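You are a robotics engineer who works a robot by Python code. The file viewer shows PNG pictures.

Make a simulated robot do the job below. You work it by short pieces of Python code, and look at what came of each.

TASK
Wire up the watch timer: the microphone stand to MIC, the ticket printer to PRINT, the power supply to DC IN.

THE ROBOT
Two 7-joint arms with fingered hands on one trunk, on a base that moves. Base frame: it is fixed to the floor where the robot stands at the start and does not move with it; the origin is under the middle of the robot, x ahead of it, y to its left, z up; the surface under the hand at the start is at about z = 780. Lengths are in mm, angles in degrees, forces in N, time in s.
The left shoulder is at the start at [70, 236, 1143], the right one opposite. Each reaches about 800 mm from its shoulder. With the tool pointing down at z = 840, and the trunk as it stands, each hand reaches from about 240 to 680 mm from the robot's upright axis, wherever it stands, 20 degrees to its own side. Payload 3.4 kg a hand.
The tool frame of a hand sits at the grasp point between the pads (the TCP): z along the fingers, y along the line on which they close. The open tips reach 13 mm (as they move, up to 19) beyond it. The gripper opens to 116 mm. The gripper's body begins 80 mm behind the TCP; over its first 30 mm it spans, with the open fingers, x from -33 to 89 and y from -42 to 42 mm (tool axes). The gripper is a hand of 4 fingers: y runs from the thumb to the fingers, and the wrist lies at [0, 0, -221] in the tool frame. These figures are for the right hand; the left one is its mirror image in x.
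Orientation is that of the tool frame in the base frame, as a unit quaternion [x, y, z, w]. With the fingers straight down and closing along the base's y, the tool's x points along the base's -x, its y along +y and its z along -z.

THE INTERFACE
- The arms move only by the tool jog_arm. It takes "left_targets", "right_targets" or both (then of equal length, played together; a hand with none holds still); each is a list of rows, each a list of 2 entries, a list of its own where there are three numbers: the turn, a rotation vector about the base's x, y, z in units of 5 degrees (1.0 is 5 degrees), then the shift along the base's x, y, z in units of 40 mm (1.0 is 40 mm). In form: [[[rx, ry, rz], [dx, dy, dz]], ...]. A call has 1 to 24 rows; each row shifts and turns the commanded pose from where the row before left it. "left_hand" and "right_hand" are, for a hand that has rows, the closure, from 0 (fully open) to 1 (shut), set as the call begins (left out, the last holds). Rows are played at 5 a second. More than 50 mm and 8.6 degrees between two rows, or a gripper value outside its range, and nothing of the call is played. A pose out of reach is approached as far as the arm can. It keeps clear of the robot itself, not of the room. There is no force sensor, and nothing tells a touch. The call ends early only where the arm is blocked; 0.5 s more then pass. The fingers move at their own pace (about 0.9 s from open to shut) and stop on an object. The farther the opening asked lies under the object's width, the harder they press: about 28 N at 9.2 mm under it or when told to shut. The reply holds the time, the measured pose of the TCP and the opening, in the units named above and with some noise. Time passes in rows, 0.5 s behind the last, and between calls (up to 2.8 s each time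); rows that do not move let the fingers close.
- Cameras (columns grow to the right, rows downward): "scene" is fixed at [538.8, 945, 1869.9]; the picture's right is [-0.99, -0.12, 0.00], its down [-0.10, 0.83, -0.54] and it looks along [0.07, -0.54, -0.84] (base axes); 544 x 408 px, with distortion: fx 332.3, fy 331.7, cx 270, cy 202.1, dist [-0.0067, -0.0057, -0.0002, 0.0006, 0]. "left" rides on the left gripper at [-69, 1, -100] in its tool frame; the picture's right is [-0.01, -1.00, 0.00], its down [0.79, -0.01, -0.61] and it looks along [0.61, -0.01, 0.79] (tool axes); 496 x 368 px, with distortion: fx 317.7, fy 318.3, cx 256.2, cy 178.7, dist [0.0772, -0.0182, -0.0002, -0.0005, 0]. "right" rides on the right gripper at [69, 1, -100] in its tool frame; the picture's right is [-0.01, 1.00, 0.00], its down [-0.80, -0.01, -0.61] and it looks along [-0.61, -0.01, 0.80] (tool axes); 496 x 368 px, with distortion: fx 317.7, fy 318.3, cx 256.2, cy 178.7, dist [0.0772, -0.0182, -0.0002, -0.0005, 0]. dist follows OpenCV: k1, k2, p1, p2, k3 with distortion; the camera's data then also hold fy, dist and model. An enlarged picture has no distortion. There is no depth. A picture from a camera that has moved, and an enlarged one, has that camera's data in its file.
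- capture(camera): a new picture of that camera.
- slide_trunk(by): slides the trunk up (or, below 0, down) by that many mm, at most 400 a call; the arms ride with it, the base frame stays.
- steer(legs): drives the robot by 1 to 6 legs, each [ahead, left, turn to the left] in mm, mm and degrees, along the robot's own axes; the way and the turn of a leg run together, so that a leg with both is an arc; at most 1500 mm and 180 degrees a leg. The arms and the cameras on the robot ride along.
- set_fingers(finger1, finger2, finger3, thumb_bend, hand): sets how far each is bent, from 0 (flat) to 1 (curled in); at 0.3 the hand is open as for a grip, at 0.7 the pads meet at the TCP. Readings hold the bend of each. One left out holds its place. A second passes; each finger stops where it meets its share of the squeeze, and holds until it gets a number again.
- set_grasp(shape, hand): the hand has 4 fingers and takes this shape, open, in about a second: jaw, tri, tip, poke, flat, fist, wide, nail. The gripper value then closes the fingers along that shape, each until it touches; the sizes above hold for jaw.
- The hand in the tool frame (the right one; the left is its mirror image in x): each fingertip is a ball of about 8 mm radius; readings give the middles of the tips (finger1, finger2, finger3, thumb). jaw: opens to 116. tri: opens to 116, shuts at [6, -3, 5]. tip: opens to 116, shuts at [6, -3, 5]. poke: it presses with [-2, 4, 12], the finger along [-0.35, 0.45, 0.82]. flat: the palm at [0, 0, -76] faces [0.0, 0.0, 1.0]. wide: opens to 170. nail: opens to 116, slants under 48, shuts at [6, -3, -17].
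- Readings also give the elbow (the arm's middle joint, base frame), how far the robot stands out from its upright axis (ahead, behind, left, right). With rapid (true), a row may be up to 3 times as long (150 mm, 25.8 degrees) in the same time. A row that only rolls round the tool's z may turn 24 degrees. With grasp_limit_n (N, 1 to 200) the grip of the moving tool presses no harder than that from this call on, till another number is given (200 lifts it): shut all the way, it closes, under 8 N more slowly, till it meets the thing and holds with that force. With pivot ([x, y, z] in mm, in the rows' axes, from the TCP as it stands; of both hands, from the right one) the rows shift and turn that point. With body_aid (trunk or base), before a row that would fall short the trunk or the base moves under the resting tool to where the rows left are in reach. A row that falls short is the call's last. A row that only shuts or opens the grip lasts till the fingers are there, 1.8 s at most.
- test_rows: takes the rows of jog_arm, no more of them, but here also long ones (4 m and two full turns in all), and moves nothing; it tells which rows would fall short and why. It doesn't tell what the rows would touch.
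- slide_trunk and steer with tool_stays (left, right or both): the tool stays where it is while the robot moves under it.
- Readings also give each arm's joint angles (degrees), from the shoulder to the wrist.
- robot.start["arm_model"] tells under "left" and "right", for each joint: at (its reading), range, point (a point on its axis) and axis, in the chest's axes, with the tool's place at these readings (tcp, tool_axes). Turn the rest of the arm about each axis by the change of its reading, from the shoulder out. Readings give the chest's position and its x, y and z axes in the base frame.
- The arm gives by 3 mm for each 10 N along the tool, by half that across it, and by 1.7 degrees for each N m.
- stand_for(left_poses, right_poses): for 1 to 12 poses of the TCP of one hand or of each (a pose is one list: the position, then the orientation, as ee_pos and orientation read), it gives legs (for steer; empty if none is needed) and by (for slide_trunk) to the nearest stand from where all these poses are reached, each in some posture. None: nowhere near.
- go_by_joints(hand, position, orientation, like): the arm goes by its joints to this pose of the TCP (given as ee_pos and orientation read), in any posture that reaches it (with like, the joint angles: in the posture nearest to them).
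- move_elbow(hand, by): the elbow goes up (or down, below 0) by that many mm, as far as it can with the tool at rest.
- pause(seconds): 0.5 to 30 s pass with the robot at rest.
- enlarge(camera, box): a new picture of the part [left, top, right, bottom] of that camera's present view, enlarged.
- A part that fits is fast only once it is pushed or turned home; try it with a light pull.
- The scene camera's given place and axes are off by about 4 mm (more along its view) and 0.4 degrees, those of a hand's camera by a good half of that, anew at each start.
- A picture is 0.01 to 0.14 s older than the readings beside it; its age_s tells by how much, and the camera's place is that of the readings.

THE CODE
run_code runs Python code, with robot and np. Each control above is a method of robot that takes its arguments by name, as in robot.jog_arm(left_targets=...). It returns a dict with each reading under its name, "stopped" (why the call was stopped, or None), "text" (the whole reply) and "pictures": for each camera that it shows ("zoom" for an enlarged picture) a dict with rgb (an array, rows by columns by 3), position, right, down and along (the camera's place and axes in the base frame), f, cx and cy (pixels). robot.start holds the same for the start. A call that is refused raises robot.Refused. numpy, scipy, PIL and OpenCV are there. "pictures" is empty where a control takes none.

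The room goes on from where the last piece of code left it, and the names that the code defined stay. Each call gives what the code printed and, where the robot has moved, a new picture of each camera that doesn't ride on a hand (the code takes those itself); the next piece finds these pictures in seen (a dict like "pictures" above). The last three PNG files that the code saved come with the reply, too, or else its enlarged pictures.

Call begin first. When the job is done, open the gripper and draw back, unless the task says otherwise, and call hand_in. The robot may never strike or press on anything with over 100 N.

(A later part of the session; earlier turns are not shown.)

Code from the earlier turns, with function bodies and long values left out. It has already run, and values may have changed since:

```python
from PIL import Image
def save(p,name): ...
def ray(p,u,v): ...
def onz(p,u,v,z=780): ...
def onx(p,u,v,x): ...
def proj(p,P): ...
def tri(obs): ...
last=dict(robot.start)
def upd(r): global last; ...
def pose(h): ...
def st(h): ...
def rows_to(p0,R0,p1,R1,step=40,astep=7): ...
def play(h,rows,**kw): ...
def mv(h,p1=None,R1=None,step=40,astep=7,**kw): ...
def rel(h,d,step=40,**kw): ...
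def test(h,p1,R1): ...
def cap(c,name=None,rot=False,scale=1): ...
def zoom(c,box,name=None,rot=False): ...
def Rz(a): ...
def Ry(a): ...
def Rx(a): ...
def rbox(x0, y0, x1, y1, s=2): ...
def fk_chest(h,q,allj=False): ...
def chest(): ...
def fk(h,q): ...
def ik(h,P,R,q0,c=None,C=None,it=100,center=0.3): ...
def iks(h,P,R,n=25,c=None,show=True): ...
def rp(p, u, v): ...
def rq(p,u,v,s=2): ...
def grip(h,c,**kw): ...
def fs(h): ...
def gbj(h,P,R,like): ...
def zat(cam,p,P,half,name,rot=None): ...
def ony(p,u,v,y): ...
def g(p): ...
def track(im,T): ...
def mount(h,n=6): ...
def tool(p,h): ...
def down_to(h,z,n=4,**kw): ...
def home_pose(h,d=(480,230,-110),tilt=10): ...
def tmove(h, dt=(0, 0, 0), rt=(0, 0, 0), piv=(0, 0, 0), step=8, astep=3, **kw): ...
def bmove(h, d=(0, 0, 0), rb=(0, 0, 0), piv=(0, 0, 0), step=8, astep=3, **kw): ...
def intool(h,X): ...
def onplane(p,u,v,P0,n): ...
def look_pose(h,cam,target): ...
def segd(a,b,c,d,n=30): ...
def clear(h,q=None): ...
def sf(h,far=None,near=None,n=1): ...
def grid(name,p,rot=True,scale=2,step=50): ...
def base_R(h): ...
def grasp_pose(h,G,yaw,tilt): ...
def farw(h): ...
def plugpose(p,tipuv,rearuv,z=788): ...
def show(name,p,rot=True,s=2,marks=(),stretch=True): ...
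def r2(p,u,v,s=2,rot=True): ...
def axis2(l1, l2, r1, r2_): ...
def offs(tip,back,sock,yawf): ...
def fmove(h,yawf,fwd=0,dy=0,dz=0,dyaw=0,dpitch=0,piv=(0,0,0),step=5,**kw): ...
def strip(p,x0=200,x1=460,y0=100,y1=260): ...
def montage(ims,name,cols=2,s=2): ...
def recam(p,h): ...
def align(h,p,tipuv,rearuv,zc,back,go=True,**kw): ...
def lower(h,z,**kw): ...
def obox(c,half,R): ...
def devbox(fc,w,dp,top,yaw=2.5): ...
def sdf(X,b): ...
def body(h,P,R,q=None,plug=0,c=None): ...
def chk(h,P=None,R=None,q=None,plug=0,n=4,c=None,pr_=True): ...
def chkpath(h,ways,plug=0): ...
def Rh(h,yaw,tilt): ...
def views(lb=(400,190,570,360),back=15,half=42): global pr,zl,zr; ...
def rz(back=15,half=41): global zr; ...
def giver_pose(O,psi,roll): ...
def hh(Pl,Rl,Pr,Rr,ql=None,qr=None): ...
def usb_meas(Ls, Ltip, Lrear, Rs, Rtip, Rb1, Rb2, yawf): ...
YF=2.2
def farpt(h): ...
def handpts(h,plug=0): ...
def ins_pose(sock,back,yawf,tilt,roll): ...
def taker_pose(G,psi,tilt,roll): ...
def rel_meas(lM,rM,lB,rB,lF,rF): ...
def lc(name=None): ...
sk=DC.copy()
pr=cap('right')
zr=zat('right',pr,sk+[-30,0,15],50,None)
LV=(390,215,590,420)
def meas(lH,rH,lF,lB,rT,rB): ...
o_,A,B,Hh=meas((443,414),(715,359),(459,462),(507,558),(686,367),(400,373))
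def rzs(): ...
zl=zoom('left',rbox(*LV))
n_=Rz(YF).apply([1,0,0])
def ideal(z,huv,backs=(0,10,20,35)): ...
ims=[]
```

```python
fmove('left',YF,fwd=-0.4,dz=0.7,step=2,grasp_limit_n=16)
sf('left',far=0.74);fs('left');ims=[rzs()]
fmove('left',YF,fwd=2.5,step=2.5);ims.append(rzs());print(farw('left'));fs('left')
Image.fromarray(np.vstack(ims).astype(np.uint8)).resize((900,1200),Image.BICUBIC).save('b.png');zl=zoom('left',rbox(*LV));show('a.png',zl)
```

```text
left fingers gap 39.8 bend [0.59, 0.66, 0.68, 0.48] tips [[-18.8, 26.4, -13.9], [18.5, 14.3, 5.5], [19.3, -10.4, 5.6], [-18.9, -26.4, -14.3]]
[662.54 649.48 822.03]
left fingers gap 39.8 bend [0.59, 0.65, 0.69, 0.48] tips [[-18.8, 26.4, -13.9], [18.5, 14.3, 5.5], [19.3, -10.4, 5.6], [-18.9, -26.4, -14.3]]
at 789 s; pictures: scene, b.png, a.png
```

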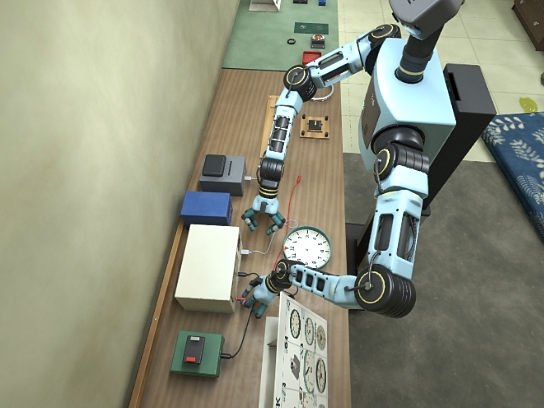

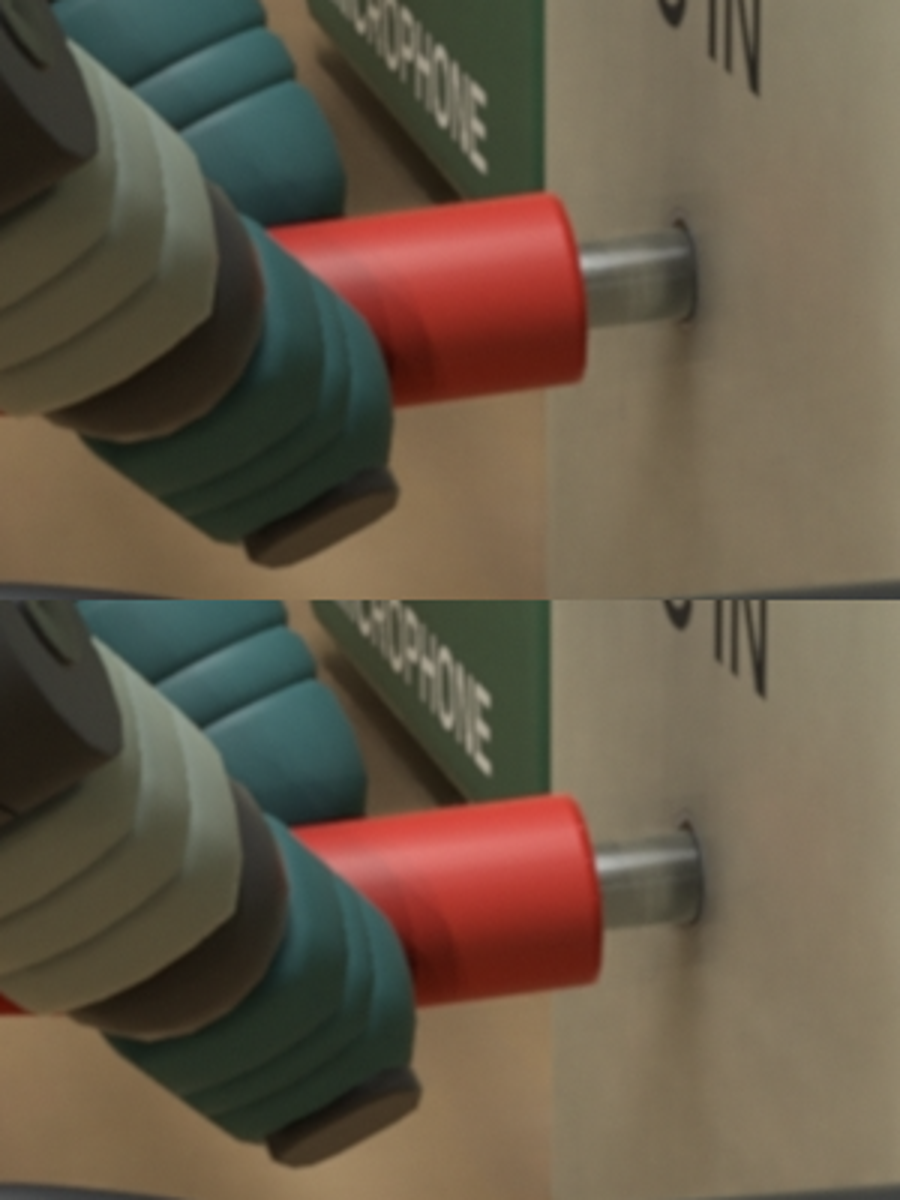

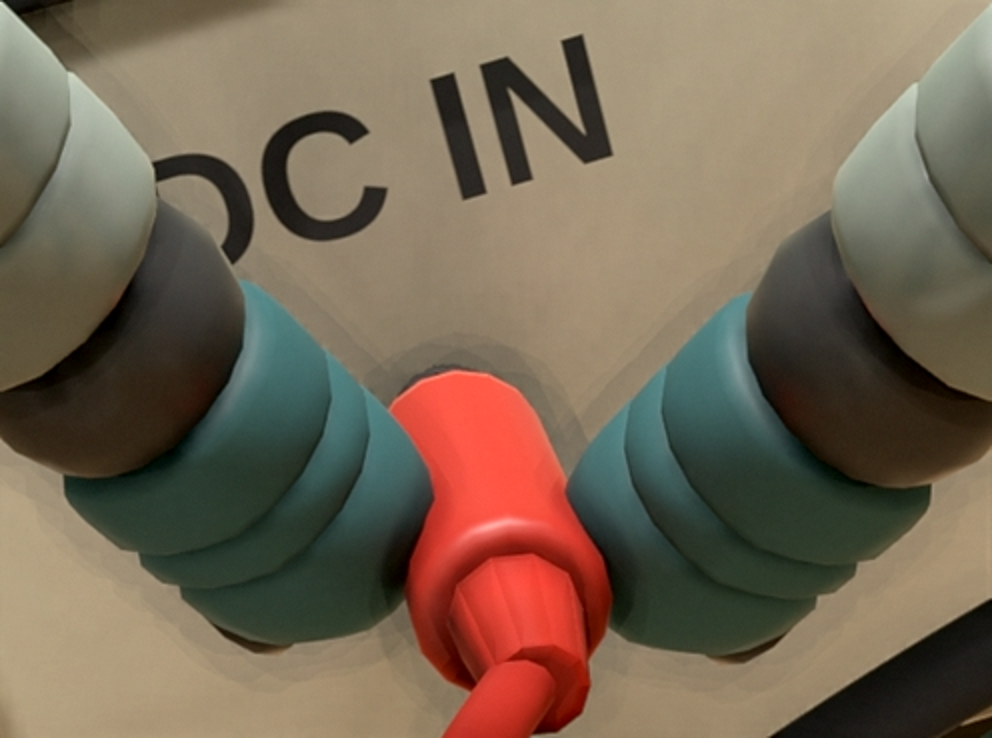

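```python
ims=[]
fmove('left',YF,fwd=0,dy=-0.4,dz=2.4,step=2.5);ims.append(rzs());print(farw('left'));fs('left')
fmove('left',YF,fwd=1.5,dz=0.3,step=2.5);ims.append(rzs());print(farw('left'));fs('left')
Image.fromarray(np.vstack(ims).astype(np.uint8)).resize((900,1200),Image.BICUBIC).save('b.png');zl=zoom('left',rbox(*LV));show('a.png',zl)
```

```text
[663.74 647.78 823.33]
left fingers gap 39.8 bend [0.59, 0.65, 0.69, 0.48] tips [[-18.8, 26.4, -13.9], [18.5, 14.3, 5.5], [19.3, -10.4, 5.6], [-18.9, -26.4, -14.3]]
[665.54 648.88 825.13]
left fingers gap 39.8 bend [0.59, 0.65, 0.69, 0.48] tips [[-18.8, 26.4, -13.9], [18.5, 14.3, 5.5], [19.4, -8.3, 4.9], [-18.9, -26.4, -14.3]]
at 790 s; pictures: scene, b.png, a.png
```

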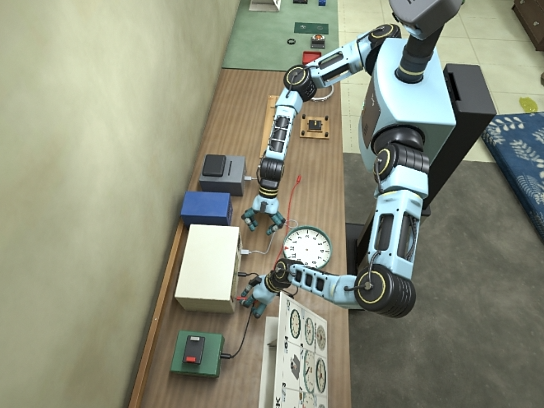

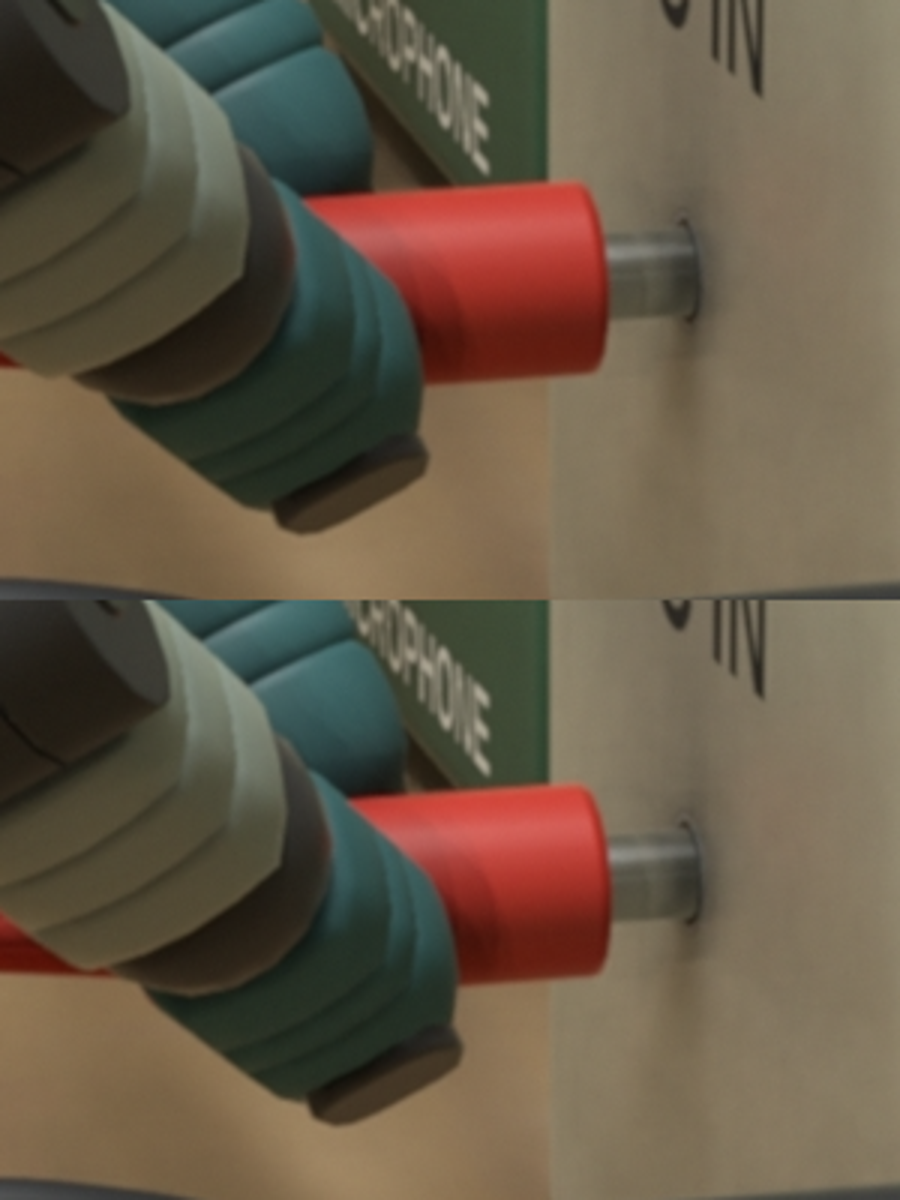

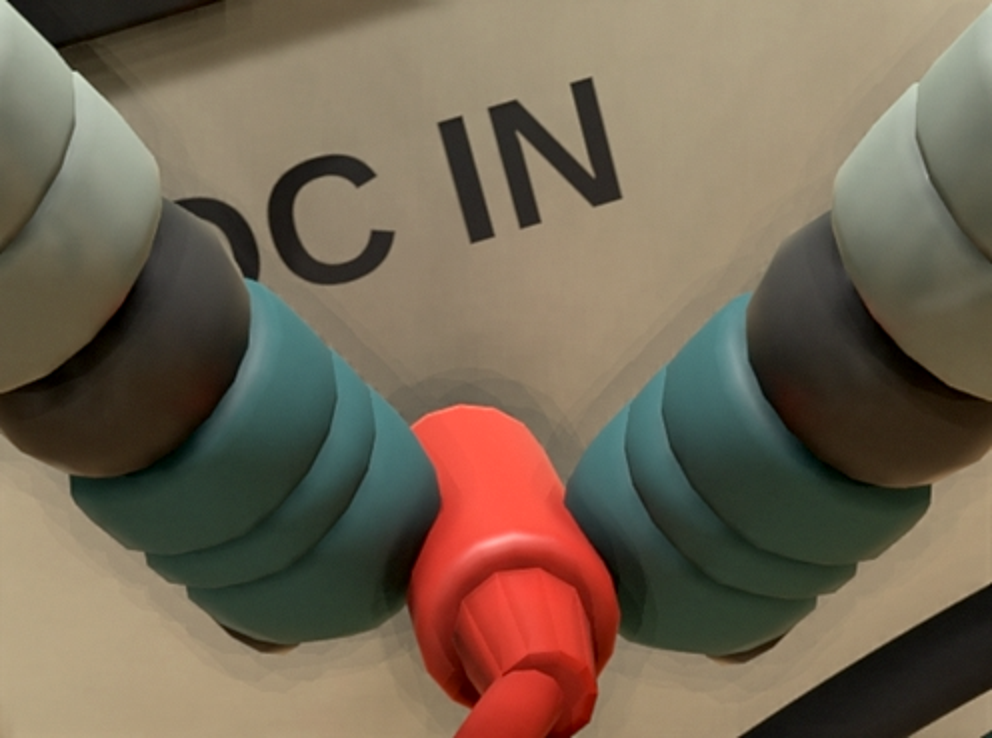

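```python
fmove('left',YF,fwd=-2.5,dz=-0.3,step=2.5,grasp_limit_n=5);i0=lc()
fmove('left',YF,fwd=-10,step=5);i1=lc();fs('left')
fmove('left',YF,fwd=-6,dy=-3,dz=28,step=6);i2=lc();fs('left');chk('left',plug=30)
Image.fromarray(np.hstack([i0,i1,i2]).astype(np.uint8)).save('a.png')
z=zat('right',pr,sk+[-40,0,15],60,None);show('b.png',z)
```

```text
left fingers gap 39.8 bend [0.59, 0.65, 0.69, 0.48] tips [[-18.8, 26.4, -13.9], [19.1, 14.1, 7.8], [18.6, -9.9, 5.3], [-18.9, -26.4, -14.3]]
left fingers gap 39.8 bend [0.59, 0.65, 0.69, 0.48] tips [[-18.8, 26.4, -13.9], [19.1, 14.1, 7.8], [18.6, -9.9, 5.3], [-18.9, -26.4, -14.3]]
[(12, 'timer', 'plug'), (17, 'sign', 'wrist'), (19, 'sign', 'flange'), (23, 'sign', 'cam')]
at 793 s; pictures: scene, a.png, b.png
```

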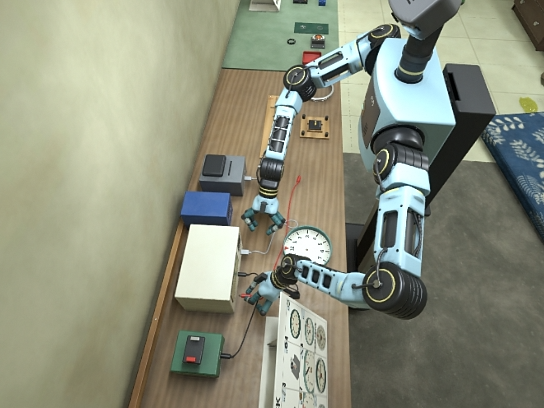

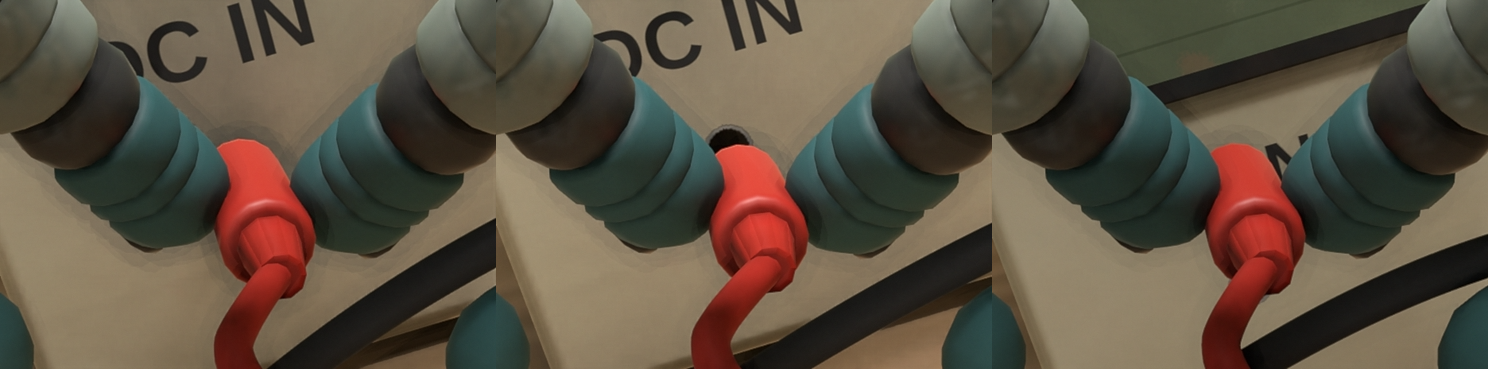

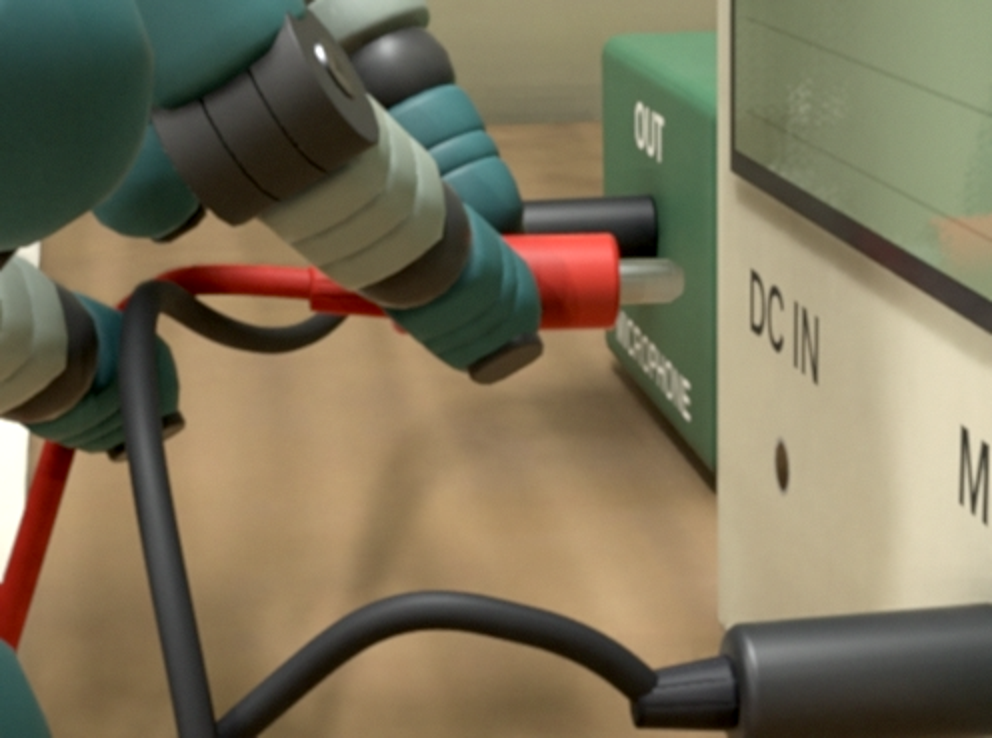

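```python
pl=cap('left');show('a.png',pl);pr=cap('right');show('b.png',pr)
```

```text
at 793 s; pictures: a.png, b.png
```

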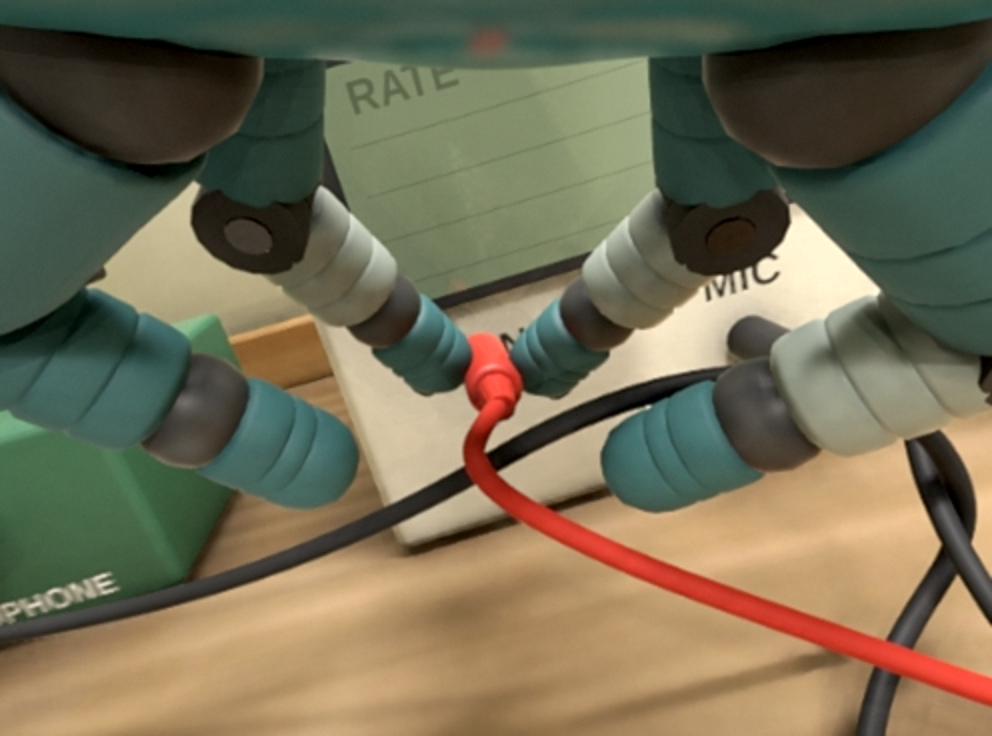

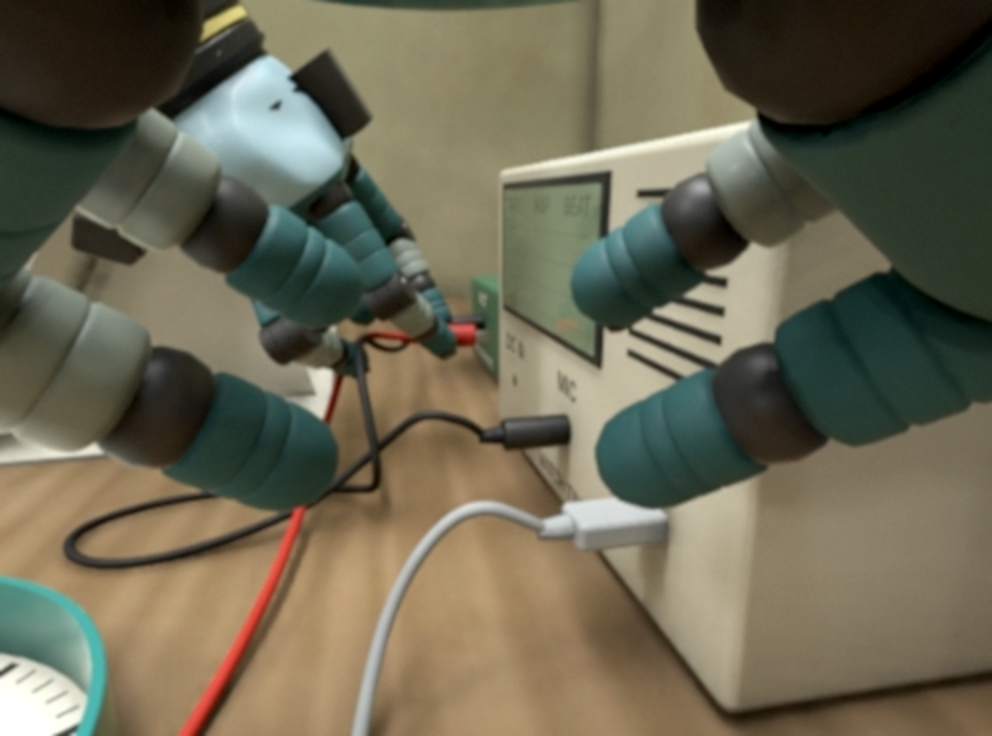

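```python
P,R=pose('left');chkpath('left',[(P,R),(P+[-28,-14,0],R),(P+[-38,-35,22],R)],plug=30)
rel('left',[-28,-14,0],step=7)
rel('left',[-10,-21,22],step=7)
pl=cap('left');show('a.png',pl);pr=cap('right');show('b.png',pr);fs('left')
```

```text
[602. 635. 847.] [(12, 'timer', 'plug'), (17, 'sign', 'wrist'), (19, 'sign', 'flange'), (21, 'sign', 'cam')]
[592. 614. 869.] [(25, 'sign', 'cam'), (27, 'sign', 'palm'), (31, 'sign', 'flange'), (37, 'plugA', 'fdip')]
left fingers gap 39.8 bend [0.59, 0.65, 0.69, 0.48] tips [[-18.8, 26.4, -13.9], [19.1, 14.1, 7.8], [18.6, -9.9, 5.3], [-18.9, -26.4, -14.3]]
at 796 s; pictures: scene, a.png, b.png
```

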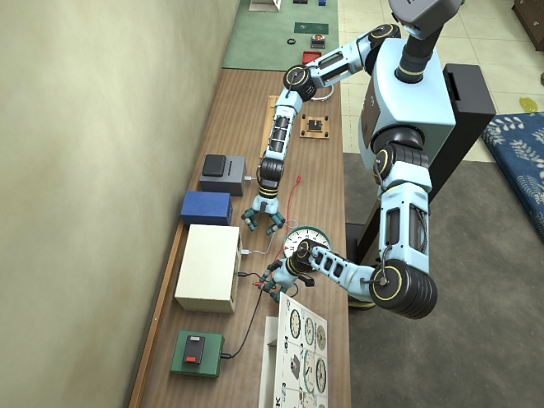

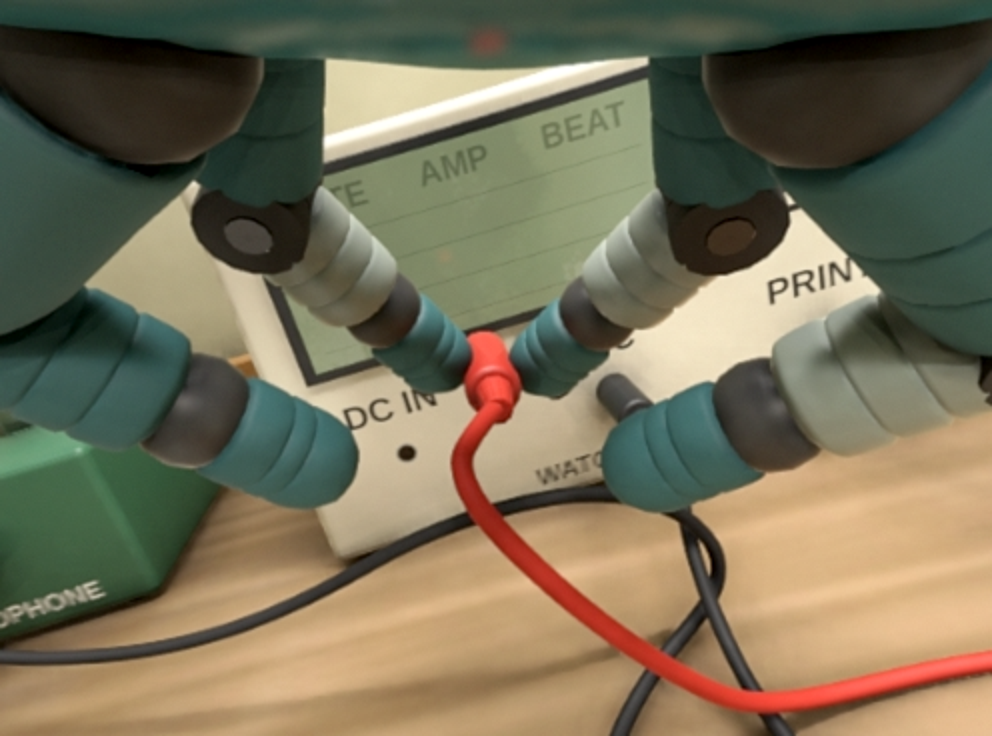

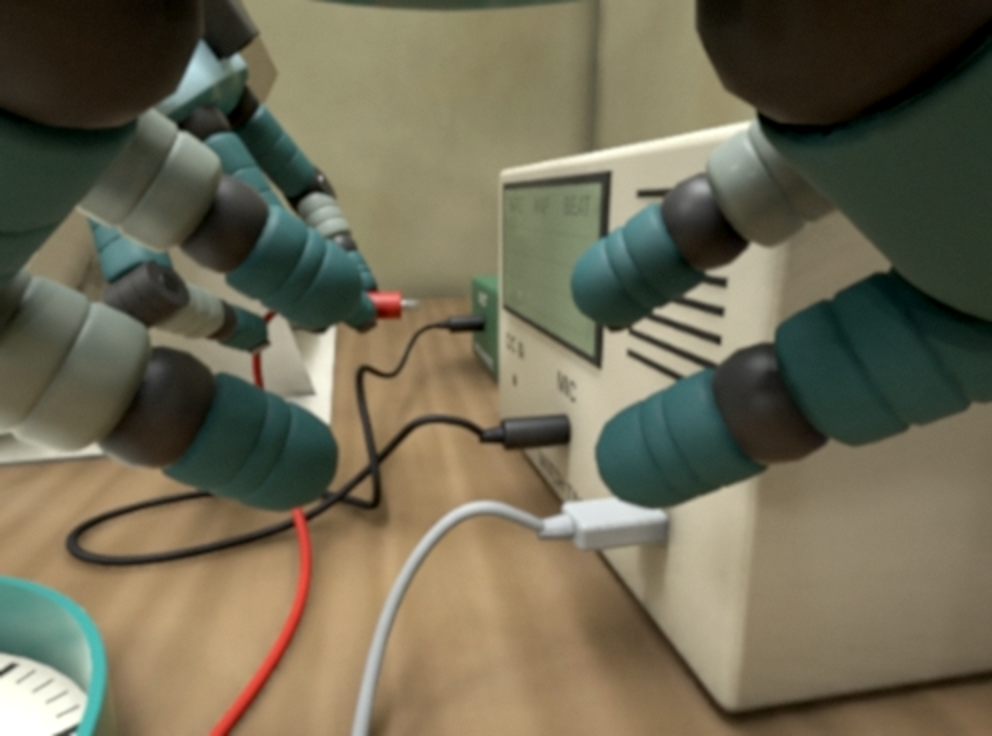

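```python
Pa,Ra=grasp_pose('right',[605,50,885],103,0)
chkpath('right',[pose('right'),(np.array([615,330,915.]),pose('right')[1]),(Pa,Ra)]);
mv('right',[615,330,915],pose('right')[1],35,8);mv('right',Pa,Ra,40,8);st('right')
W=[taker_pose([600,450,880],-20,28,12),taker_pose([595,270,875],-55,26,6),taker_pose([597,145,830],-77,24,0)]
chkpath('left',[pose('left')]+W,plug=28);hh(*W[-1],*pose('right'))
for P,R in W: 
    mv('left',P,R,16,4);print(last['stopped'],np.round(farw('left')),last['left_fingertips'][1:3])
st('left');pl=cap('left');show('a.png',pl);pr=cap('right');show('b.png',pr)
```

```text
[615. 330. 915.] [(19, 'timer', 'fpip'), (28, 'timer', 'fdip'), (35, 'timer', 'fprox'), (44, 'timer', 'ftip')]
[609.  31. 868.] [(59, 'printer', 'npip'), (64, 'printer', 'fpip'), (80, 'printer', 'ndip'), (80, 'printer', 'nprox')]
right t 799.7 pos [610.   29.3 868. ] x [ 0.23 -0.97 -0.  ] y [-0.97 -0.23 -0.  ] z [-0.  0. -1.] gap 44.2 
  J [88.1, 45.5, -125.9, 112.9, 72.0, -56.4, -120.1] elbow [510.5, -205.0, 1262.0] base [234.4, 214.3, -0.1] chestz 1287.9
[583. 457. 875.] [(40, 'sign', 'palm'), (42, 'plugA', 'ftip'), (43, 'sign', 'cam'), (47, 'clock', 'ntip')]
[584. 286. 871.] [(48, 'clock', 'ntip'), (55, 'clock', 'ndip'), (60, 'clock', 'npip'), (68, 'clock', 'ftip')]
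[593. 164. 827.] [(70, 'printer', 'npip'), (78, 'printer', 'fpip'), (79, 'clock', 'ntip'), (82, 'clock', 'cam')]
[(81.6, 'box', 'box'), (92.4, 'fdip', 'ftip'), (92.5, 'fpip', 'fpip'), (93.5, 'fpip', 'fdip'), (94.3, 'ftip', 'ftip')]
None [603. 449. 880.] [[19.5, 10.4, 6.8], [18.9, -6.5, 5.1]]
None [593. 271. 874.] [[19.0, 9.7, 5.0], [18.9, -6.5, 5.1]]
None [597. 141. 830.] [[19.0, 9.7, 5.0], [18.9, -6.5, 5.1]]
left t 808.0 pos [593.  159.8 826.8] x [ 0.2  -0.89  0.41] y [-0.98 -0.22 -0.  ] z [ 0.09 -0.4  -0.91] gap 39.8 
  J [40.2, 24.0, -83.7, 98.4, 43.9, -58.0, -92.6] elbow [474.0, 532.0, 1089.1] base [234.4, 214.3, -0.1] chestz 1287.9
at 808 s; pictures: scene, a.png, b.png
```

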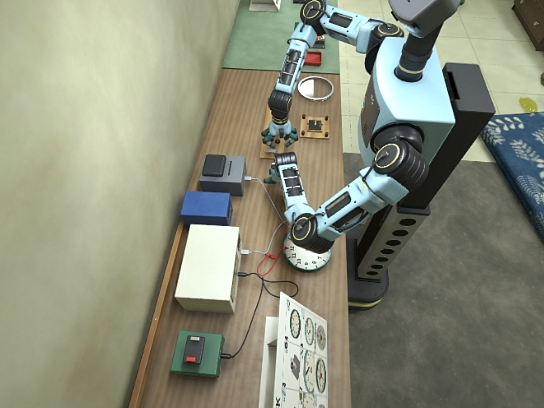

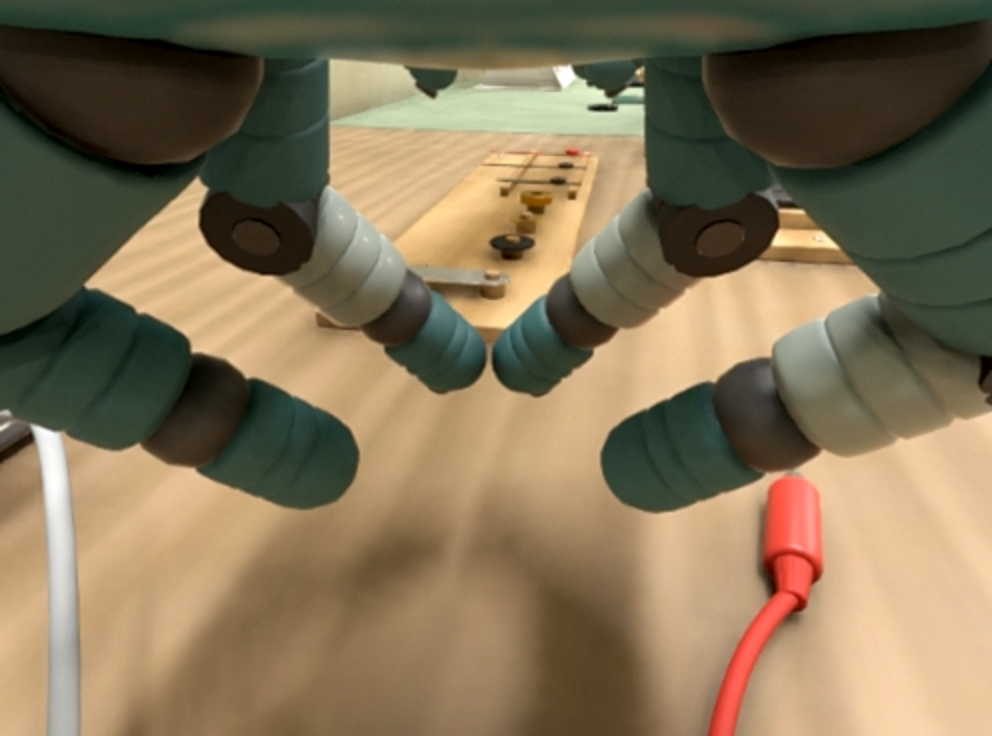

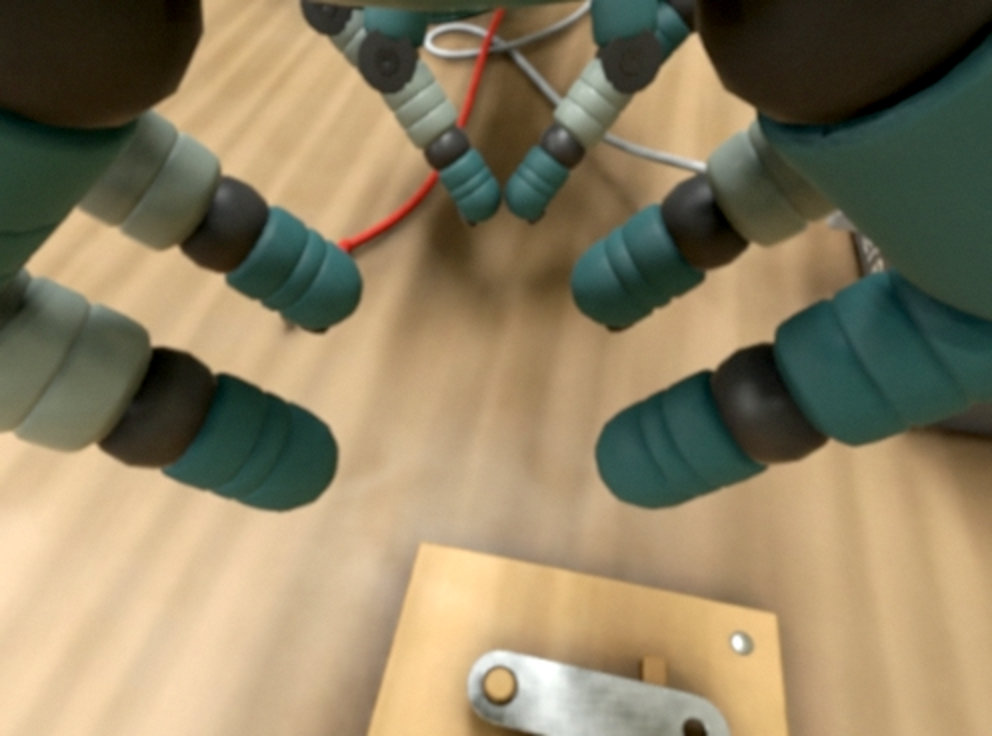

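```python
rel('left',[0,0,70],step=20)
sf('left',far=0.60)
zs=zoom('scene',[232,225,312,300]);show('a.png',zs,rot=False)
zs2=zoom('scene',[220,130,360,330]);show('b.png',zs2,rot=False)
```

```text
at 810 s; pictures: scene, a.png, b.png
```

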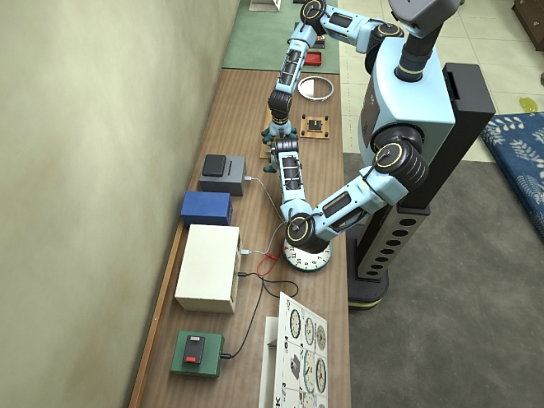

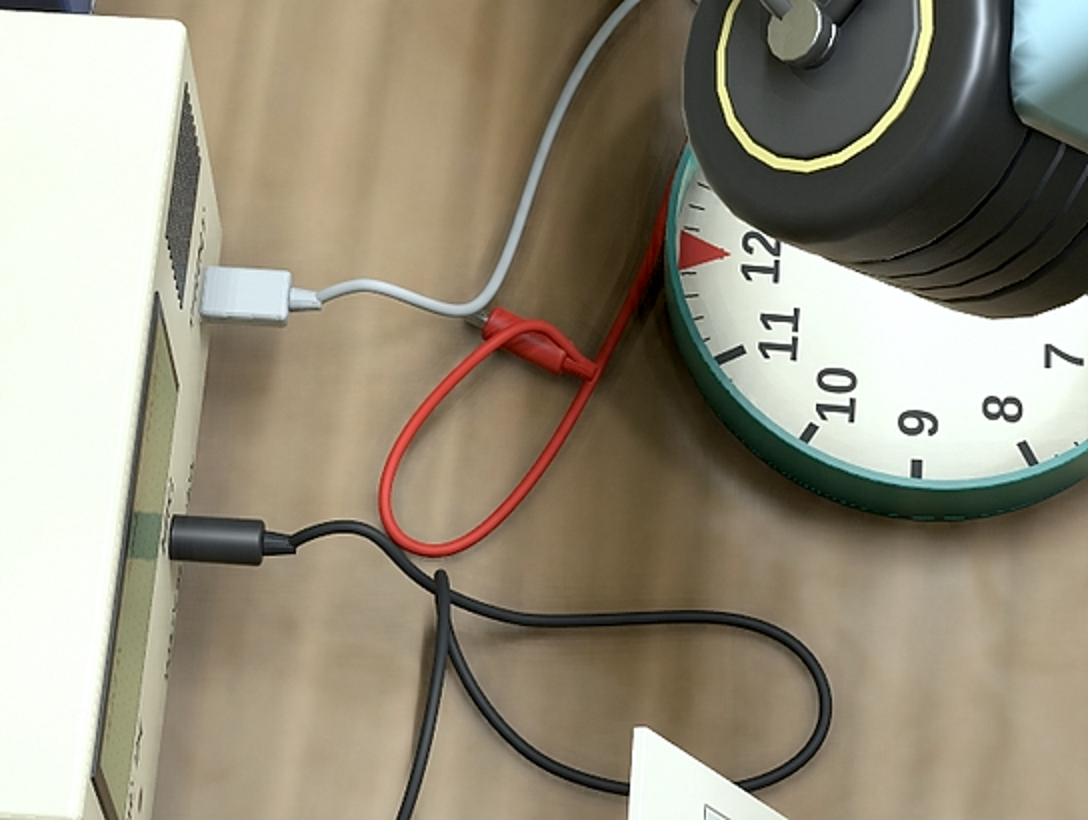

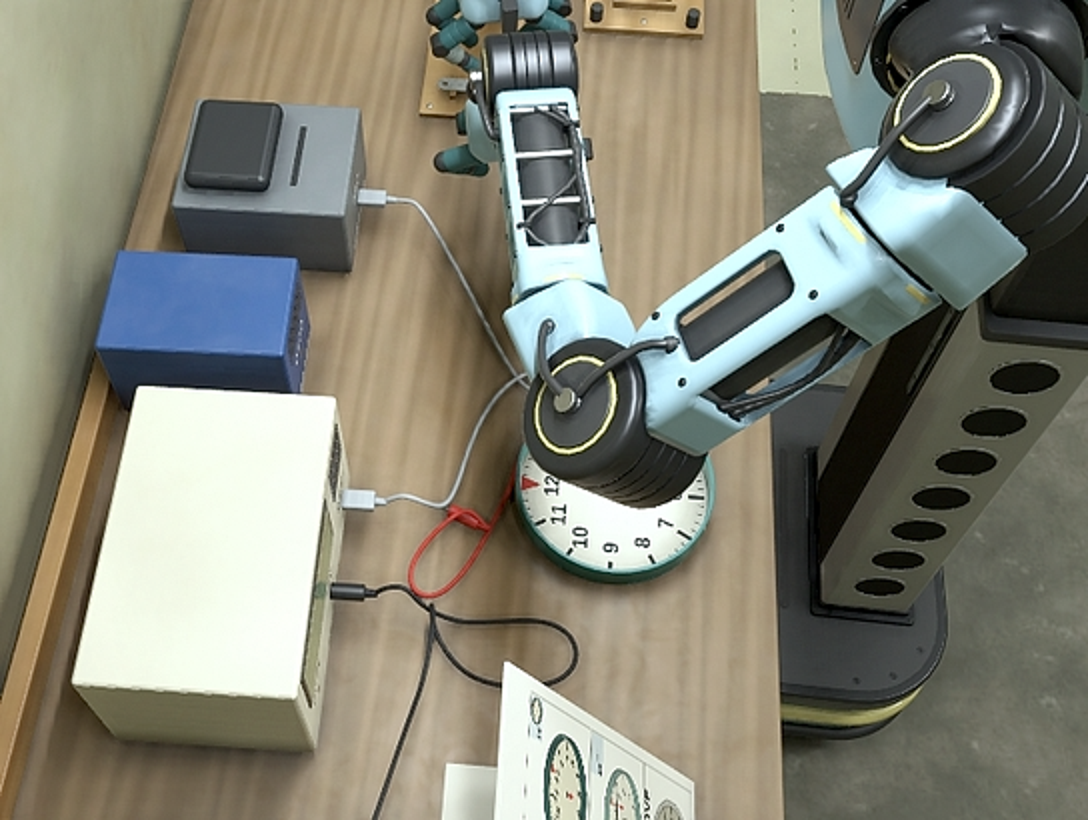

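```python
a=onz(*r2(pl,793,492),787);b=onz(*r2(pl,795,563),787);print(a,b,np.linalg.norm(a-b));u=(a-b)/np.linalg.norm(a-b);PSI=np.degrees(np.arctan2(u[1],u[0]));print(PSI)
Pl_,Rl_=taker_pose(a-110*u+[0,0,100],PSI+10,29,0);test('left',Pl_,Rl_)
Pg,Rg=grasp_pose('right',a-10*u+[0,0,22],PSI+180,0);test('right',Pg,Rg);chk('right',Pg,Rg);hh(Pl_,Rl_,Pg,Rg)
mv('left',Pl_,Rl_,25,6)
mv('right',Pg+[0,0,50],Rg,25,6,right_hand=0.8);mv('right',Pg,Rg,12,6);st('right');st('left')
pr=cap('right');show('a.png',pr);pl=cap('left');show('b.png',pl)
```

```text
[522.61 117.9  787.  ] [527.03 143.94 787.  ] 26.409442518440173
-99.63570560138892
every row is in reach
left fingertips at the last pose, as now bent (base frame): [[515.0, 269.0, 885.0], [529.0, 226.0, 886.0], [552.0, 227.0, 887.0], [569.0, 270.0, 885.0]]
every row is in reach
right fingertips at the last pose, as now bent (base frame): [[492.0, 98.0, 807.0], [498.0, 136.0, 805.0], [551.0, 127.0, 805.0], [545.0, 89.0, 807.0]]
[(139, 'holder', 'cam'), (141, 'printer', 'fpip'), (150, 'printer', 'npip'), (155, 'printer', 'fprox')]
[(55.5, 'ftip', 'box'), (61.9, 'fdip', 'box'), (74.4, 'fpip', 'box'), (75.1, 'ftip', 'palm'), (76.9, 'fdip', 'palm')]
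right t 815.6 pos [522.8 110.8 789.8] x [-0.16 -0.99 -0.  ] y [-0.99  0.16  0.  ] z [-0.  0. -1.] gap 22.9 
  J [69.3, 30.2, -124.1, 110.7, 52.4, -58.6, -73.4] elbow [530.0, -140.2, 1183.9] base [234.4, 214.3, -0.1] chestz 1288.0
left t 815.6 pos [540.4 247.9 881.7] x [ 0.01 -0.88  0.48] y [-1.   -0.01  0.  ] z [ 0.   -0.48 -0.88] gap 39.8 
  J [40.9, 48.7, -82.4, 122.2, 55.7, -54.6, -108.6] elbow [437.4, 635.8, 1137.9] base [234.4, 214.3, -0.1] chestz 1288.0
at 816 s; pictures: scene, a.png, b.png
```

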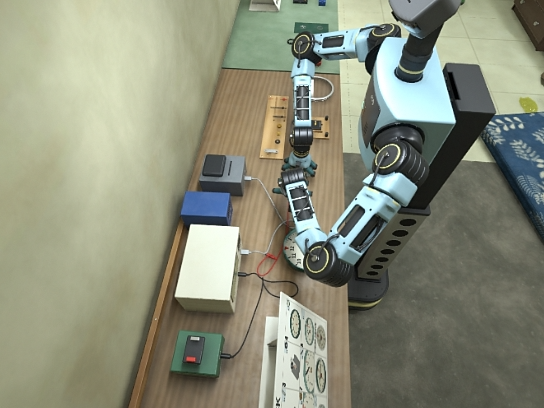

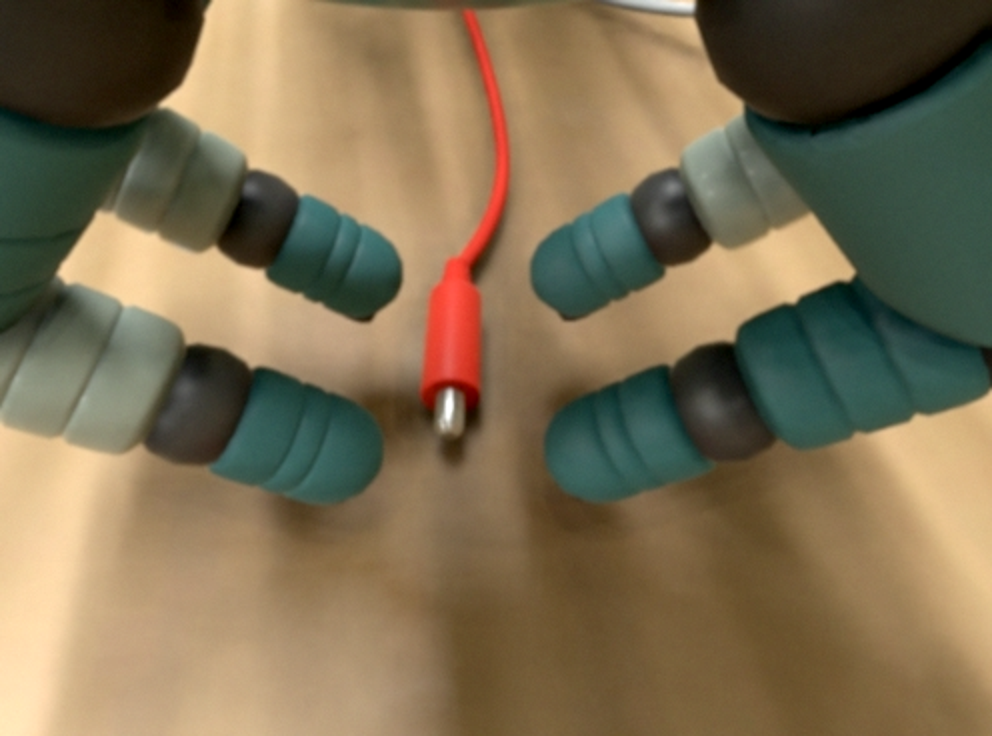

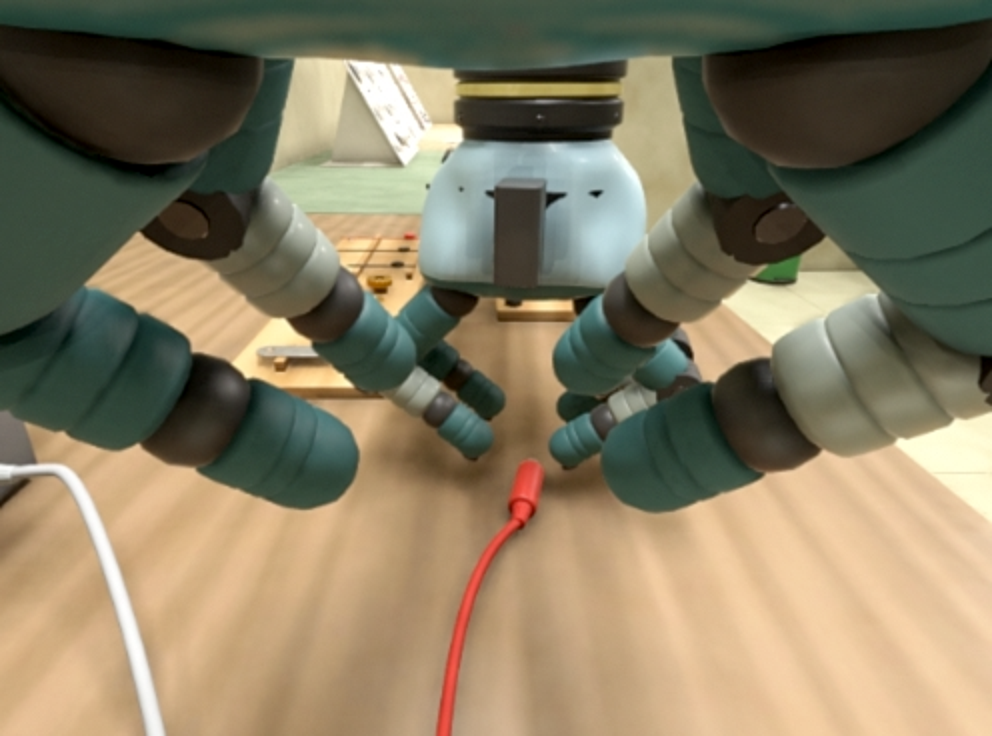

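```python
q=recam(pr,'right');f_=onz(*r2(q,450,397),787);b_=onz(*r2(q,456,291),787);print(f_,b_,np.linalg.norm(f_-b_))
u=(f_-b_)/np.linalg.norm(f_-b_);PSI=np.degrees(np.arctan2(u[1],u[0]));G=f_-9*u;e=G-farw('right');e[2]=0
y_=pose('right')[1].apply([0,1,0]);dyaw=(PSI+180-(np.degrees(np.arctan2(y_[1],y_[0]))-90)+180)%360-180;print(PSI,e,dyaw)
bmove('right',e,[0,0,dyaw],farpt('right'));rel('right',[0,0,793-farw('right')[2]],step=6)
Pl2,Rl2=taker_pose(f_-36*u+[0,0,20],PSI,28,0);Pl1,_=taker_pose(f_-55*u+[0,0,32],PSI,28,0);test('left',Pl1,Rl2)
Pr,Rr=pose('right');hh(Pl2,Rl2,Pr,Rr);hh(Pl2,Rl2,Pr+[0,0,18],Rr)
mv('left',Pl1,Rl2,15,4);mv('left',Pl2,Rl2,6,3,grasp_limit_n=6);sf('left',far=0.63);fs('left');print(farw('left'),farw('right'))
zl=zoom('left',rbox(340,280,630,495));zr=zoom('right',rbox(310,140,630,380));show('a.png',zl);show('b.png',zr)
```

```text
[520.08 116.13 787.  ] [525.72 145.18 787.  ] 29.588287279815784
-100.99163921272348 [-4.21 -4.54  0.  ] -1.4981415396057969
every row is in reach
left fingertips at the last pose, as now bent (base frame): [[514.0, 215.0, 817.0], [509.0, 172.0, 818.0], [554.0, 164.0, 819.0], [567.0, 205.0, 818.0]]
[(12.4, 'ftip', 'ftip'), (15.3, 'ftip', 'fdip'), (19.1, 'fdip', 'fprox'), (19.2, 'box', 'box'), (19.8, 'fdip', 'fdip')]
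[(11.5, 'ftip', 'ftip'), (16.4, 'box', 'box'), (16.7, 'fdip', 'fdip'), (19.4, 'ftip', 'fdip'), (22.0, 'fdip', 'ftip')]
left fingers gap 39.8 bend [0.59, 0.63, 0.63, 0.48] tips [[-18.8, 26.4, -13.9], [18.7, 17.8, 5.1], [18.5, -19.3, 5.8], [-18.9, -26.4, -14.3]]
[526.47 150.08 806.  ] [520.41 123.22 795.32]
at 821 s; pictures: scene, a.png, b.png
```

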